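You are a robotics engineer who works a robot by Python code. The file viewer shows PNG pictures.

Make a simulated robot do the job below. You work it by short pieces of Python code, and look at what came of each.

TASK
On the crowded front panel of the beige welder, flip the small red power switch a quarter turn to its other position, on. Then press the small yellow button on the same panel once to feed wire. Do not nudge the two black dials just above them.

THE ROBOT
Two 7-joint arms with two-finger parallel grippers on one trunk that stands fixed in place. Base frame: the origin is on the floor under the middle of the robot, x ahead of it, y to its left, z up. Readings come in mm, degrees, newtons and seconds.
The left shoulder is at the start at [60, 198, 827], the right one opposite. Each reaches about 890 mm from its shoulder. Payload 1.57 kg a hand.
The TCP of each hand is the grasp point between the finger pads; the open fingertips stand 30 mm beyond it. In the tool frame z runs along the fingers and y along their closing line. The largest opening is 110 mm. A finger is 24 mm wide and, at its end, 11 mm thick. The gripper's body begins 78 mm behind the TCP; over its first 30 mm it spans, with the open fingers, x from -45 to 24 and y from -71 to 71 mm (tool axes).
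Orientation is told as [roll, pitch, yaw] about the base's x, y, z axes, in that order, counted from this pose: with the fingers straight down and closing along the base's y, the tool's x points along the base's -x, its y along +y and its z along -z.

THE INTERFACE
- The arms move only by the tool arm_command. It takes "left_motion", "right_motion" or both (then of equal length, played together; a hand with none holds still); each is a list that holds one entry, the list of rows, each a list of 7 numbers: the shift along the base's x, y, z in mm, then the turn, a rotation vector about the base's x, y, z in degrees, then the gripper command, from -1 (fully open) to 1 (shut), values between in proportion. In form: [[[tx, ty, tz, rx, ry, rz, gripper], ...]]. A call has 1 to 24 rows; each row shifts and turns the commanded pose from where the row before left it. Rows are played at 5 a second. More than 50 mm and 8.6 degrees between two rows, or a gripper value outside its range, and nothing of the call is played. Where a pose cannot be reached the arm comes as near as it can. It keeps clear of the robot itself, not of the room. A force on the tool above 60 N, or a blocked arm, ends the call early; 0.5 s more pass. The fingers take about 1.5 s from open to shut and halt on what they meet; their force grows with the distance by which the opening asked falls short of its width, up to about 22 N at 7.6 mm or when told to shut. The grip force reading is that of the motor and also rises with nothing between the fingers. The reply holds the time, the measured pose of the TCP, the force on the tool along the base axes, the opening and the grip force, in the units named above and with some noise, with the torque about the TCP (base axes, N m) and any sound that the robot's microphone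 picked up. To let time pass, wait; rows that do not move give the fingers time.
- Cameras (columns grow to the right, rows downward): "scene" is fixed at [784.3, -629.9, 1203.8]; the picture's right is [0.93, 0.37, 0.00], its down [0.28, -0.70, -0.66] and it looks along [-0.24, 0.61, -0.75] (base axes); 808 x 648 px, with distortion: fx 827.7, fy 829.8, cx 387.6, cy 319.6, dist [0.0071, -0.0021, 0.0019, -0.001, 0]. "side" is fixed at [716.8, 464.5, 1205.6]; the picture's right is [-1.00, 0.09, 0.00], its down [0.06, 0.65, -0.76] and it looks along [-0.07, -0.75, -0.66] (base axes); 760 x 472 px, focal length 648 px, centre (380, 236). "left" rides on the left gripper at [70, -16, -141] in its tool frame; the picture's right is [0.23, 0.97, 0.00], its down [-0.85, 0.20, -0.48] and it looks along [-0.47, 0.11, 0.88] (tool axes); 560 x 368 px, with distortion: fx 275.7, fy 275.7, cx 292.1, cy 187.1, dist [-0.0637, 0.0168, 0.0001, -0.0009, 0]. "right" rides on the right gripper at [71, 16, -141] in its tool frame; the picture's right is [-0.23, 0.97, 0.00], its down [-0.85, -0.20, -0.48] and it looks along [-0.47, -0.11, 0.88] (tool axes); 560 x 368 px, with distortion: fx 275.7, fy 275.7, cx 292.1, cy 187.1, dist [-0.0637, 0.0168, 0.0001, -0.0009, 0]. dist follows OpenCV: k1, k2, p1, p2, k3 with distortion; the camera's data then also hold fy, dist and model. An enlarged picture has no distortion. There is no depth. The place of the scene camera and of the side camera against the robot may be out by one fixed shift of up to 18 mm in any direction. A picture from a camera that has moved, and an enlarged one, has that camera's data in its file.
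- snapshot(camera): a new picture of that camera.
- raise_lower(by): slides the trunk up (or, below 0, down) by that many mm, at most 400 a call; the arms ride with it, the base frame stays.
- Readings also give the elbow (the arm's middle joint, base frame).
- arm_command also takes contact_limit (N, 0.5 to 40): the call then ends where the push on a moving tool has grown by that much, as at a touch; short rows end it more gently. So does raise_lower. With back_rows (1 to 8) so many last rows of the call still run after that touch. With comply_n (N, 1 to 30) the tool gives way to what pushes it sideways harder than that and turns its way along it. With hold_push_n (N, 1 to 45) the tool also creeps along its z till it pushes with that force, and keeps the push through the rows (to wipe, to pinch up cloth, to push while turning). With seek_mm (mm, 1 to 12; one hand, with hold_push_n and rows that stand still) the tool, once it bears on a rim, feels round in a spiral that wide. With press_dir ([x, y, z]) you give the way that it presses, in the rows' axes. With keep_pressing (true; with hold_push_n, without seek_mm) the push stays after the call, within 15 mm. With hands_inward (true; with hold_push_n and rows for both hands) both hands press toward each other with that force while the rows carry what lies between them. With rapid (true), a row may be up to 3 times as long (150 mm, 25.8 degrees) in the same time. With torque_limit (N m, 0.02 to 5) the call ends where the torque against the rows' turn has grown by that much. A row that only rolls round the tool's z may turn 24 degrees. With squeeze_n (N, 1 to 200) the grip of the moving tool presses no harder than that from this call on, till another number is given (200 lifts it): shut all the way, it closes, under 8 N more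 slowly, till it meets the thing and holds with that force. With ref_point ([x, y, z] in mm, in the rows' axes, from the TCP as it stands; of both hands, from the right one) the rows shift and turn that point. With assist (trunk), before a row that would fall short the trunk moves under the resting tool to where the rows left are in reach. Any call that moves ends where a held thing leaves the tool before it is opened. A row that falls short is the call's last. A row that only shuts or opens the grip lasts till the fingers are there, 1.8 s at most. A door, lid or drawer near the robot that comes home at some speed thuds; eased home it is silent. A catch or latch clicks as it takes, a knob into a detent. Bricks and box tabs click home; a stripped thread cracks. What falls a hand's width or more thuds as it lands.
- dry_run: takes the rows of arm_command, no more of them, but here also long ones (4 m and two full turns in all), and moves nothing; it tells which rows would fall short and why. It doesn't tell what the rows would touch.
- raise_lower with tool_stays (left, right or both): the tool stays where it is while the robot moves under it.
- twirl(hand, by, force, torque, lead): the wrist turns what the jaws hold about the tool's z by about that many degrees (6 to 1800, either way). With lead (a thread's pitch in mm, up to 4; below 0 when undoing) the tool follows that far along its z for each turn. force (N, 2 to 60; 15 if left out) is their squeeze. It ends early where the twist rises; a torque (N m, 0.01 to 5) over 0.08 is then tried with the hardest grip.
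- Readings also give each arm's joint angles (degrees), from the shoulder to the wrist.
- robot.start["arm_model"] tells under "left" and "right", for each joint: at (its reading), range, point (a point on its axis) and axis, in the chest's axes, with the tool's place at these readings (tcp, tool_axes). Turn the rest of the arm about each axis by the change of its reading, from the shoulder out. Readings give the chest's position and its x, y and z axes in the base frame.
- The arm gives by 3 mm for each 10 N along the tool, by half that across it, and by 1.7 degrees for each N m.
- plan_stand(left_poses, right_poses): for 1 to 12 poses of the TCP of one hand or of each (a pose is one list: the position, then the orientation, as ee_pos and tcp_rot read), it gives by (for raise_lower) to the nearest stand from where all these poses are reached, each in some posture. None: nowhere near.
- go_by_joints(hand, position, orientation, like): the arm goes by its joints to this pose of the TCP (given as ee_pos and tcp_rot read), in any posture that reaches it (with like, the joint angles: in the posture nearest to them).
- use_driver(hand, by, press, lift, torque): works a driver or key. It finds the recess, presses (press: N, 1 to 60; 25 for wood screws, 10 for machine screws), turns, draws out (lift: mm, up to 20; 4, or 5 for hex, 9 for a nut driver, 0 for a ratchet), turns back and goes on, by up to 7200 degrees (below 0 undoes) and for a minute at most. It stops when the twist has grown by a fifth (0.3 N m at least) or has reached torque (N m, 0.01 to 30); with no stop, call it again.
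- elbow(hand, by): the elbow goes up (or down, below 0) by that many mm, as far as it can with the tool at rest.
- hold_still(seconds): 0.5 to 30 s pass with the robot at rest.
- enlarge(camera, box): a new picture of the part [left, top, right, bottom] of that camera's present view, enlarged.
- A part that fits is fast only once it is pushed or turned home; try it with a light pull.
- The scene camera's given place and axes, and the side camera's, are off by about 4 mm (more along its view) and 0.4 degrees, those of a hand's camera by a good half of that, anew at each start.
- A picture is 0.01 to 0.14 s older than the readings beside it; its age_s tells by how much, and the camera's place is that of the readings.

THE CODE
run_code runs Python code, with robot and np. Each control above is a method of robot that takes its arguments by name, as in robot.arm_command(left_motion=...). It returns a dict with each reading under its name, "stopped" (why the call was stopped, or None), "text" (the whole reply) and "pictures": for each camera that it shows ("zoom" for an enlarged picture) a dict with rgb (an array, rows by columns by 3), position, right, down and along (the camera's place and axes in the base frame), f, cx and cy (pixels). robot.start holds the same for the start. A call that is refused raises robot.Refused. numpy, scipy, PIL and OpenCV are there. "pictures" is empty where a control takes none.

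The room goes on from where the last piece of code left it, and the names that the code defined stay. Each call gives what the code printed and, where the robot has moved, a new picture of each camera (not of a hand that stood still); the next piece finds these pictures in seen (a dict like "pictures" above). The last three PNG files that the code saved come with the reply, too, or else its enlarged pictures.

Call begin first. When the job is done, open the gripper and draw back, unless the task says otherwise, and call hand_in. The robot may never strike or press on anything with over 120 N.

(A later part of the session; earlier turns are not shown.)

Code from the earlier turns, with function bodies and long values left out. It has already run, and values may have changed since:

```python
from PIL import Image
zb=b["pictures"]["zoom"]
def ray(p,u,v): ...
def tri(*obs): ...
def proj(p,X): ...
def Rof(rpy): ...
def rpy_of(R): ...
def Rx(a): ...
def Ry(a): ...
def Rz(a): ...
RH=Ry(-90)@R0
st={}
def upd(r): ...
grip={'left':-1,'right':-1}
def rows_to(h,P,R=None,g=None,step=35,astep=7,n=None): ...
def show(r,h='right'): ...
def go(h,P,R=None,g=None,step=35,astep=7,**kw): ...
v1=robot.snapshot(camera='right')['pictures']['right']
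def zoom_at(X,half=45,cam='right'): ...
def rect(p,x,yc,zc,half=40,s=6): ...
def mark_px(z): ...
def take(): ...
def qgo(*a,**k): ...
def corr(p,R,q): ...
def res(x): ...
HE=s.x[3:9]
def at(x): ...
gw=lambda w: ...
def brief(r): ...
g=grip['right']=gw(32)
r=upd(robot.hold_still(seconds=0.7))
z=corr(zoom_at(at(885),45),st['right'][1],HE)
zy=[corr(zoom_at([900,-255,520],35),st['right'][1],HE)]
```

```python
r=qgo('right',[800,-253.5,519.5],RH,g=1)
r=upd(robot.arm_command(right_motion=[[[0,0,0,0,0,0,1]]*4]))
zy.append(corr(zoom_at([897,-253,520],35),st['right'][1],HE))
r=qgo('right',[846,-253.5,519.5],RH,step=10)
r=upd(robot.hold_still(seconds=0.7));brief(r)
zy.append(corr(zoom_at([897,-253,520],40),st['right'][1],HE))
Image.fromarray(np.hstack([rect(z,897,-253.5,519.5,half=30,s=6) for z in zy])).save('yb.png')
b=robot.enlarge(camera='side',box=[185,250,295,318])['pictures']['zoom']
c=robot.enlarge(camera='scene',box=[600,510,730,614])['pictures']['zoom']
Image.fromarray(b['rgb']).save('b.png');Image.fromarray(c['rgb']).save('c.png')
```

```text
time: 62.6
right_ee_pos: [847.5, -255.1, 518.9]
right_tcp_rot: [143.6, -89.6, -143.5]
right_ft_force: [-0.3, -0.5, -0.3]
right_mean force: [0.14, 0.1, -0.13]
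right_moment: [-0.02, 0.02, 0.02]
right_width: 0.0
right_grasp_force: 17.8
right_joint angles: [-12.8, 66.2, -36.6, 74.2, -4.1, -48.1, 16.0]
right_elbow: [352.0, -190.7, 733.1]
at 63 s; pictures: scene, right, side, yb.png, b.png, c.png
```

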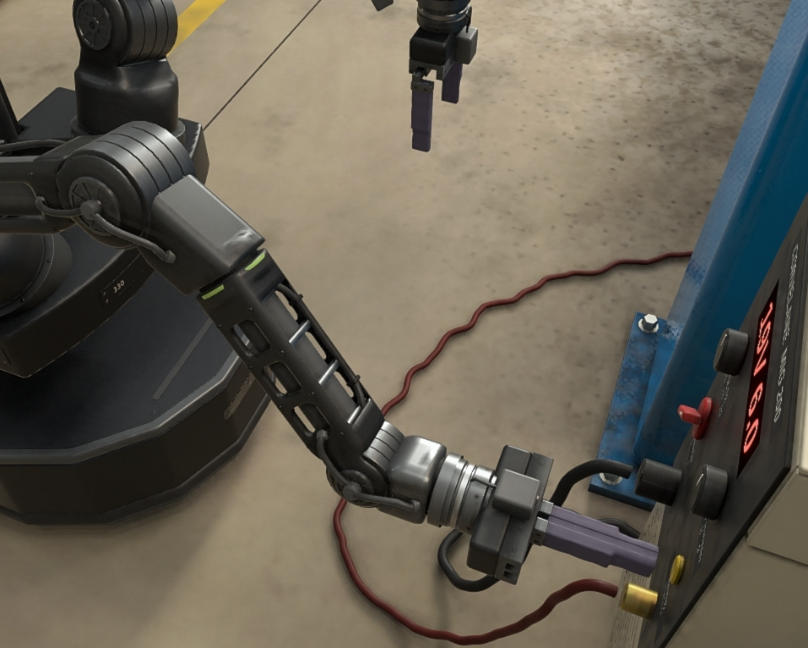

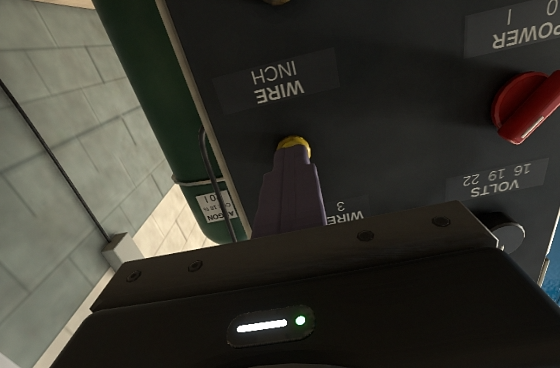

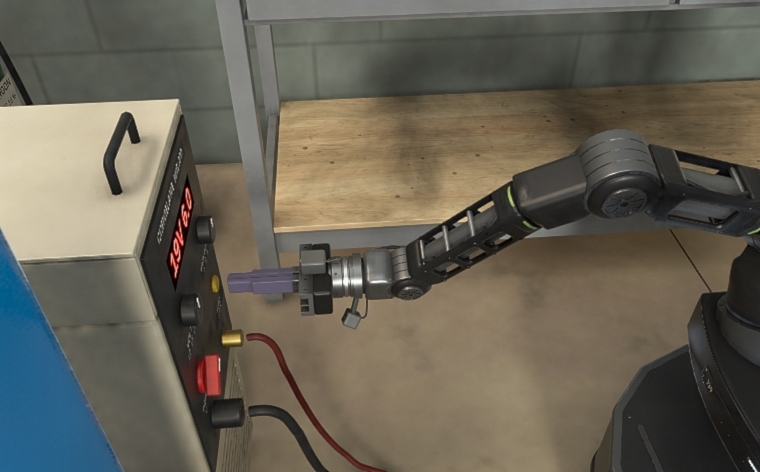

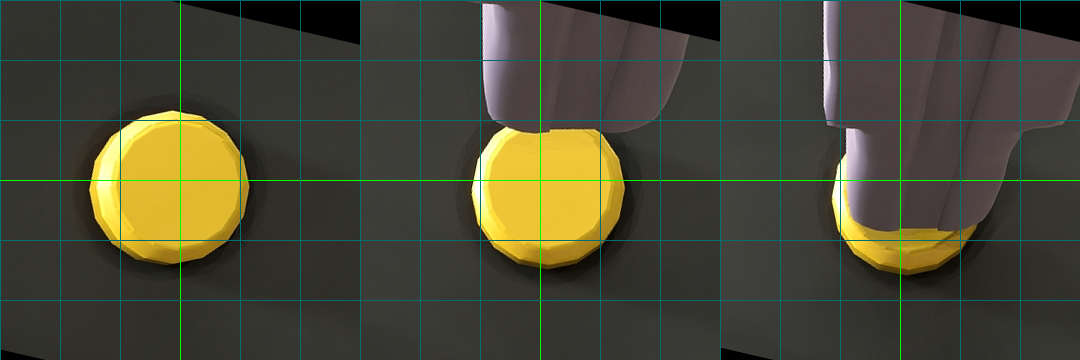

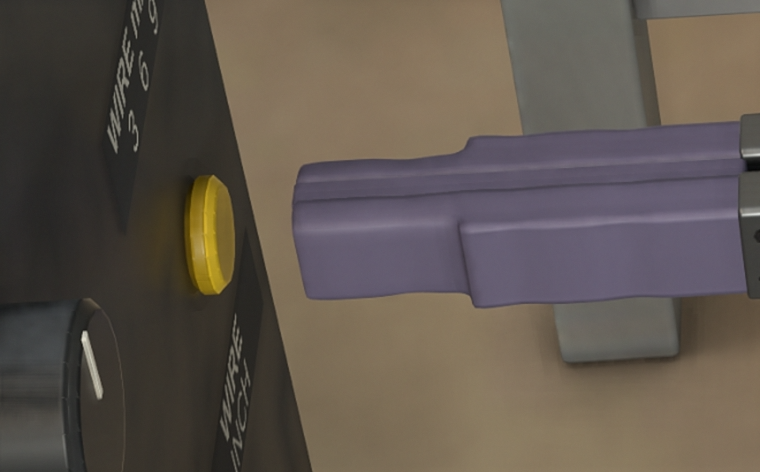

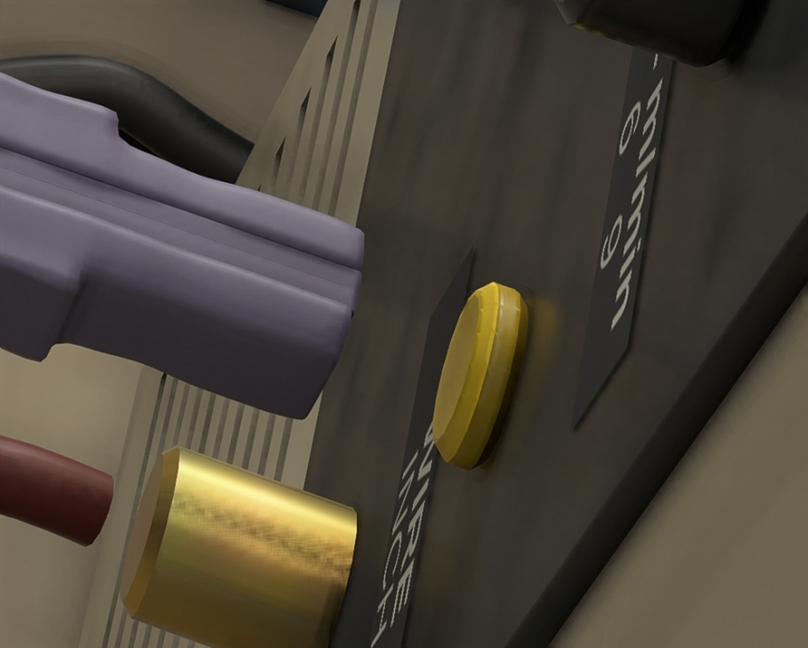

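```python
r=upd(robot.arm_command(right_motion=[[[3,0,0,0,0,0,1]]*4+[[1.5,0,0,0,0,0,1]]],contact_limit=3));brief(r)
log=[]
if not r['stopped']:
    for i in range(10):
        r=upd(robot.arm_command(right_motion=[[[1.5,0,0,0,0,0,1]]]))
        extra=[l for l in r['text'].split('\n') if not l.startswith(('left','chest','trunk','right','time'))]
        print(r['time'],r['right_ee_pos'],r['right_ft_force'],extra)
        if r['stopped'] or -r['right_ft_force'][0]>11 or r['right_ee_pos'][0]>872: break
    b=robot.enlarge(camera='side',box=[185,250,295,318])['pictures']['zoom']
    c=robot.enlarge(camera='scene',box=[600,510,730,614])['pictures']['zoom']
    d=robot.snapshot(camera='side')['pictures']['side']
    r=upd(robot.arm_command(right_motion=[[[-8,0,0,0,0,0,1]]*5]));brief(r)
    Image.fromarray(b['rgb']).save('b.png');Image.fromarray(c['rgb']).save('c.png');Image.fromarray(d['rgb']).save('d.png')
```

```text
time: 63.9
right_ee_pos: [861.3, -252.9, 518.2]
right_tcp_rot: [143.2, -89.6, -143.1]
right_ft_force: [-0.6, 0.9, -0.2]
right_moment: [0.01, 0.03, 0.01]
right_width: 0.0
right_grasp_force: 17.2
right_joint angles: [-11.7, 68.1, -36.1, 69.6, -3.9, -45.6, 16.2]
right_elbow: [353.2, -192.8, 718.6]
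right joints allow a turn about the tool's z of: [320.0, -260.0]
64.4 [861.7, -254.3, 518.8] [-0.3, 0.9, 0.3] []
64.9 [863.6, -255.0, 519.7] [-0.5, -0.5, 0.0] []
65.4 [863.5, -255.1, 520.5] [-1.1, -0.9, 0.8] []
66.0 [865.3, -254.2, 519.6] [-1.8, -1.1, 0.5] []
66.6 [866.6, -254.3, 519.4] [-2.4, -0.3, 1.5] ['heard: click']
67.0 [867.1, -254.4, 519.4] [-4.9, 0.2, 0.1] []
67.3 [868.0, -255.1, 520.4] [-8.5, -0.1, 1.6] []
67.5 [868.0, -255.1, 520.3] [-13.3, 0.7, 2.5] []
time: 69.0
right_ee_pos: [833.2, -254.5, 520.8]
right_tcp_rot: [144.8, -89.6, -144.9]
right_ft_force: [0.2, 0.6, 0.6]
right_moment: [-0.01, 0.01, -0.01]
right_width: 0.0
right_grasp_force: 17.7
right_joint angles: [-13.7, 64.0, -36.2, 79.0, -4.3, -50.5, 15.1]
right_elbow: [347.7, -191.1, 744.4]
right joints allow a turn about the tool's z of: [310.0, -260.0]
at 69 s; pictures: scene, right, side, b.png, c.png, d.png
```

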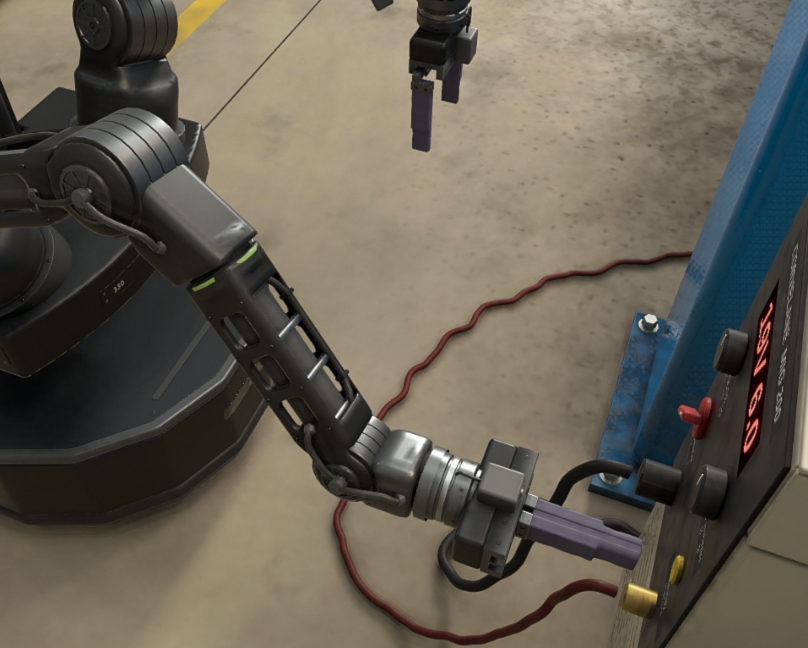

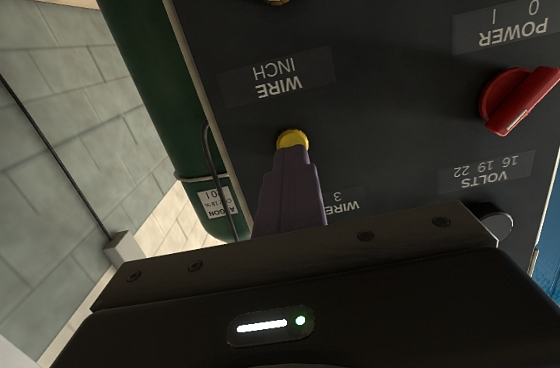

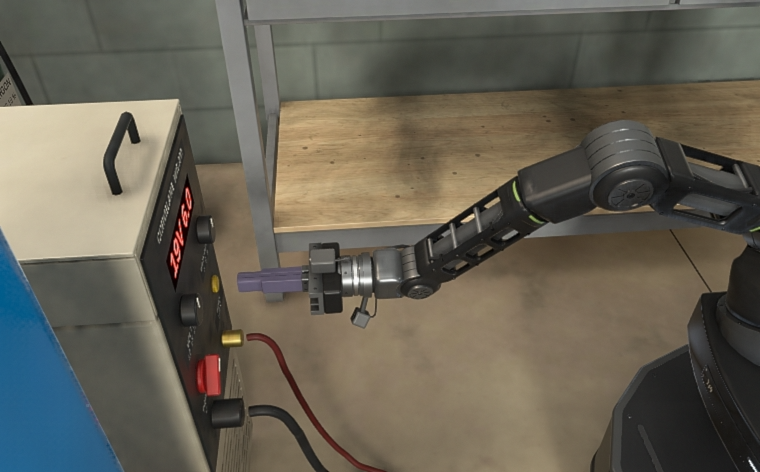

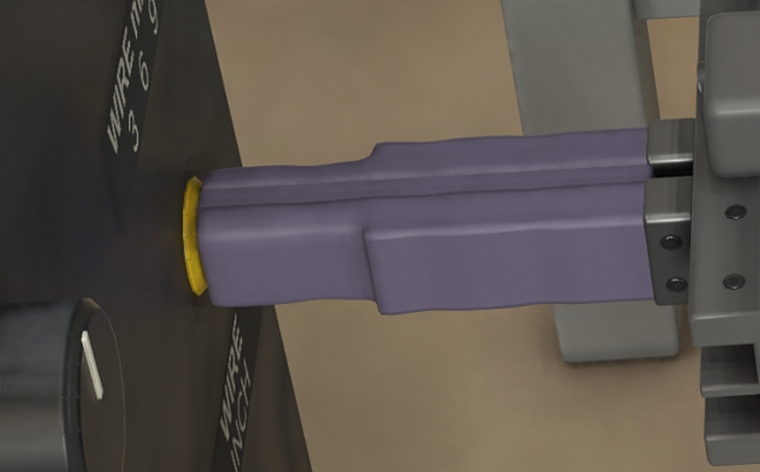

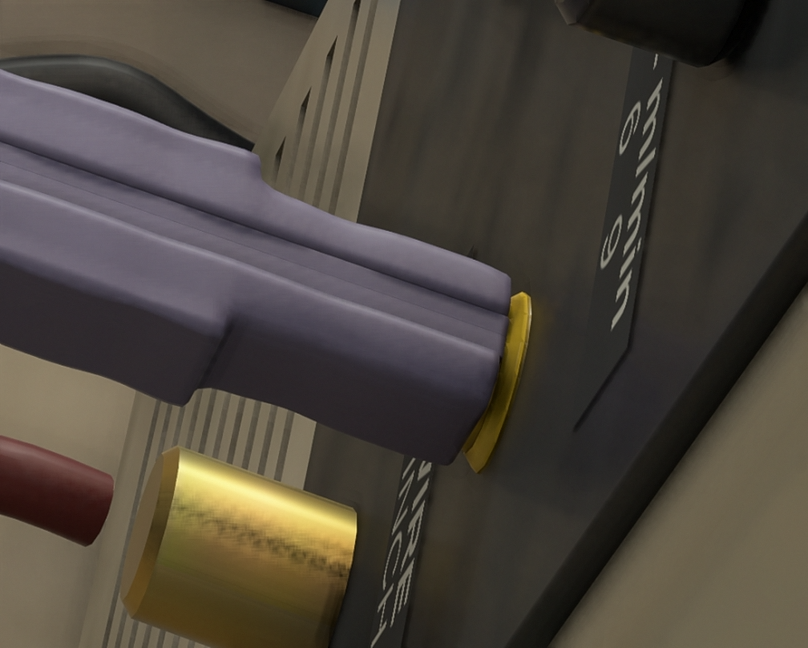

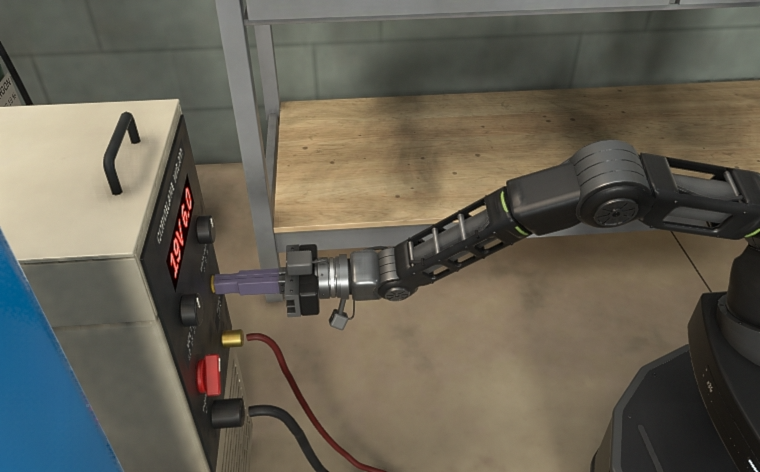

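```python
r=qgo('right',[740,-160,550],RH)
grip['right']=-1
r=upd(robot.arm_command(right_motion=[[[0,0,0,0,0,0,-1]]*8],squeeze_n=200))
vf=robot.snapshot(camera='right')['pictures']['right']
Image.fromarray(np.hstack([rect(v1,900,-165,560,half=130,s=2.5),rect(vf,900,-165,560,half=130,s=2.5)])).save('cmp.png')
r=qgo('right',[690,-200,570],RH);brief(r)
b=robot.enlarge(camera="side",box=[130,180,290,450])['pictures']['zoom']
Image.fromarray(np.hstack([zb['rgb'][:,200:520],b['rgb'][:,200:520]])).save('cmp2.png')
```

```text
time: 74.3
right_ee_pos: [690.5, -198.9, 570.2]
right_tcp_rot: [117.2, -89.6, -117.3]
right_ft_force: [0.5, 0.8, 0.0]
right_moment: [-0.02, -0.01, 0.04]
right_width: 109.9
right_grasp_force: 0.0
right_joint angles: [-31.6, 42.9, -39.3, 118.8, 0.8, -64.4, 5.5]
right_elbow: [266.6, -173.5, 855.1]
right joints allow a turn about the tool's z of: [300.0, -260.0]
at 74 s; pictures: scene, right, side, cmp.png, cmp2.png
```

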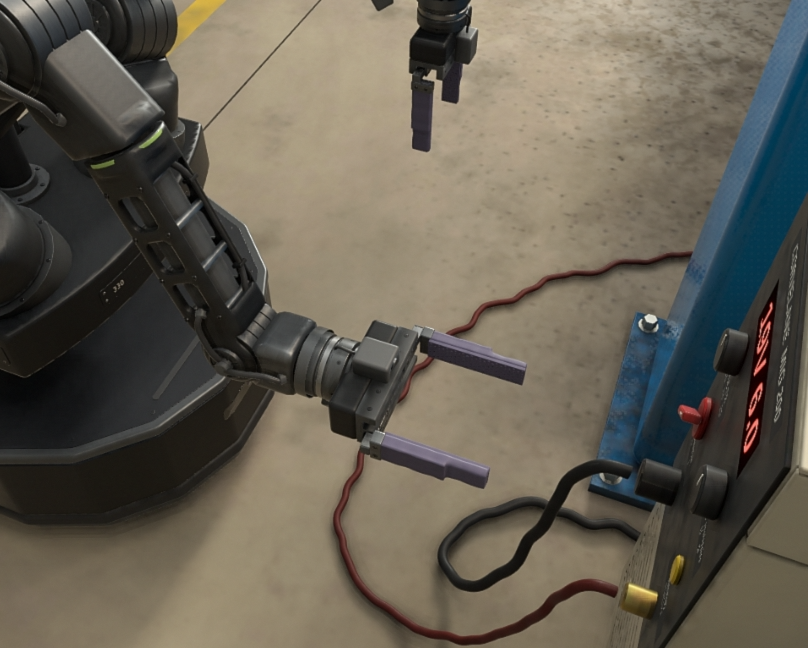

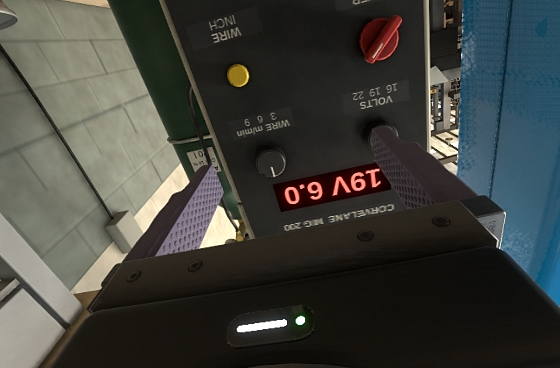

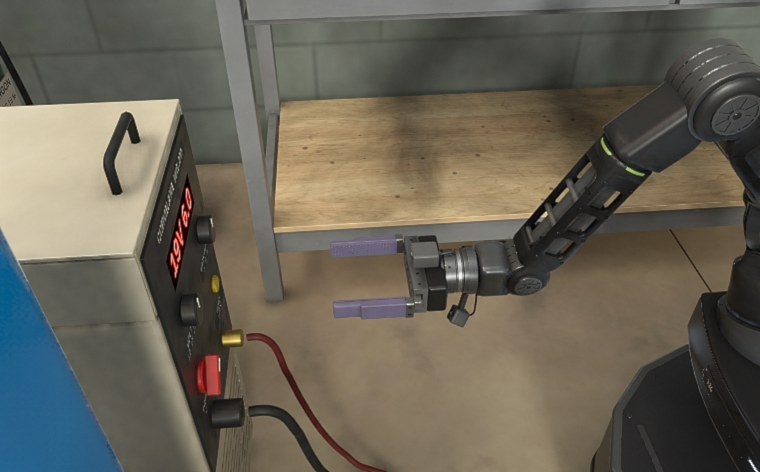

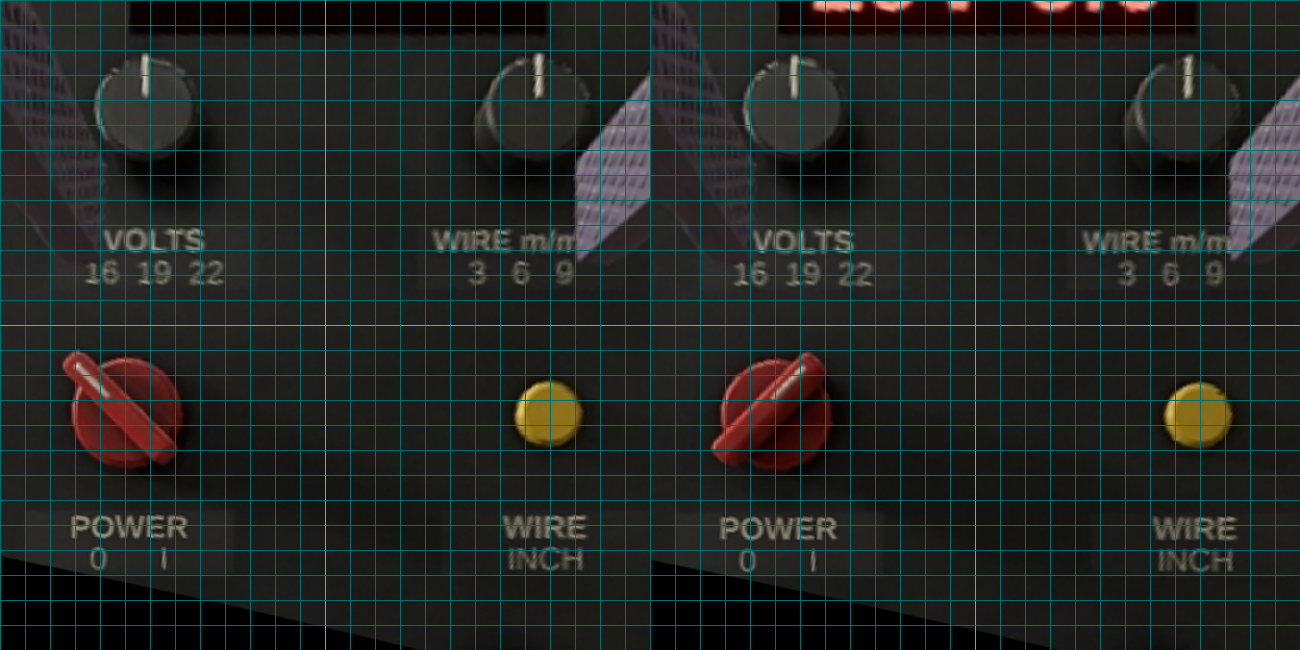

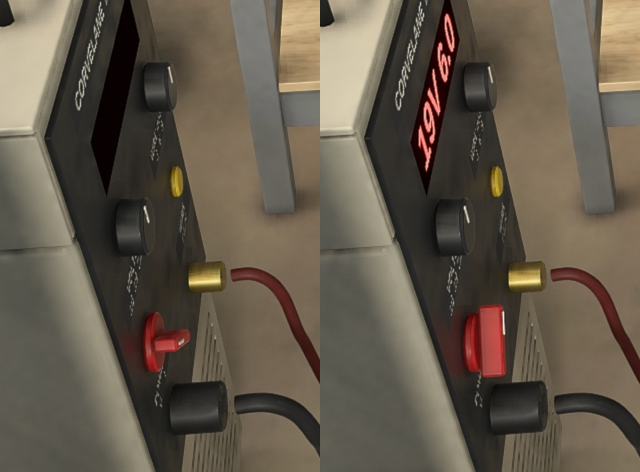

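Request:
hand_in()

```text
Handed in.
```

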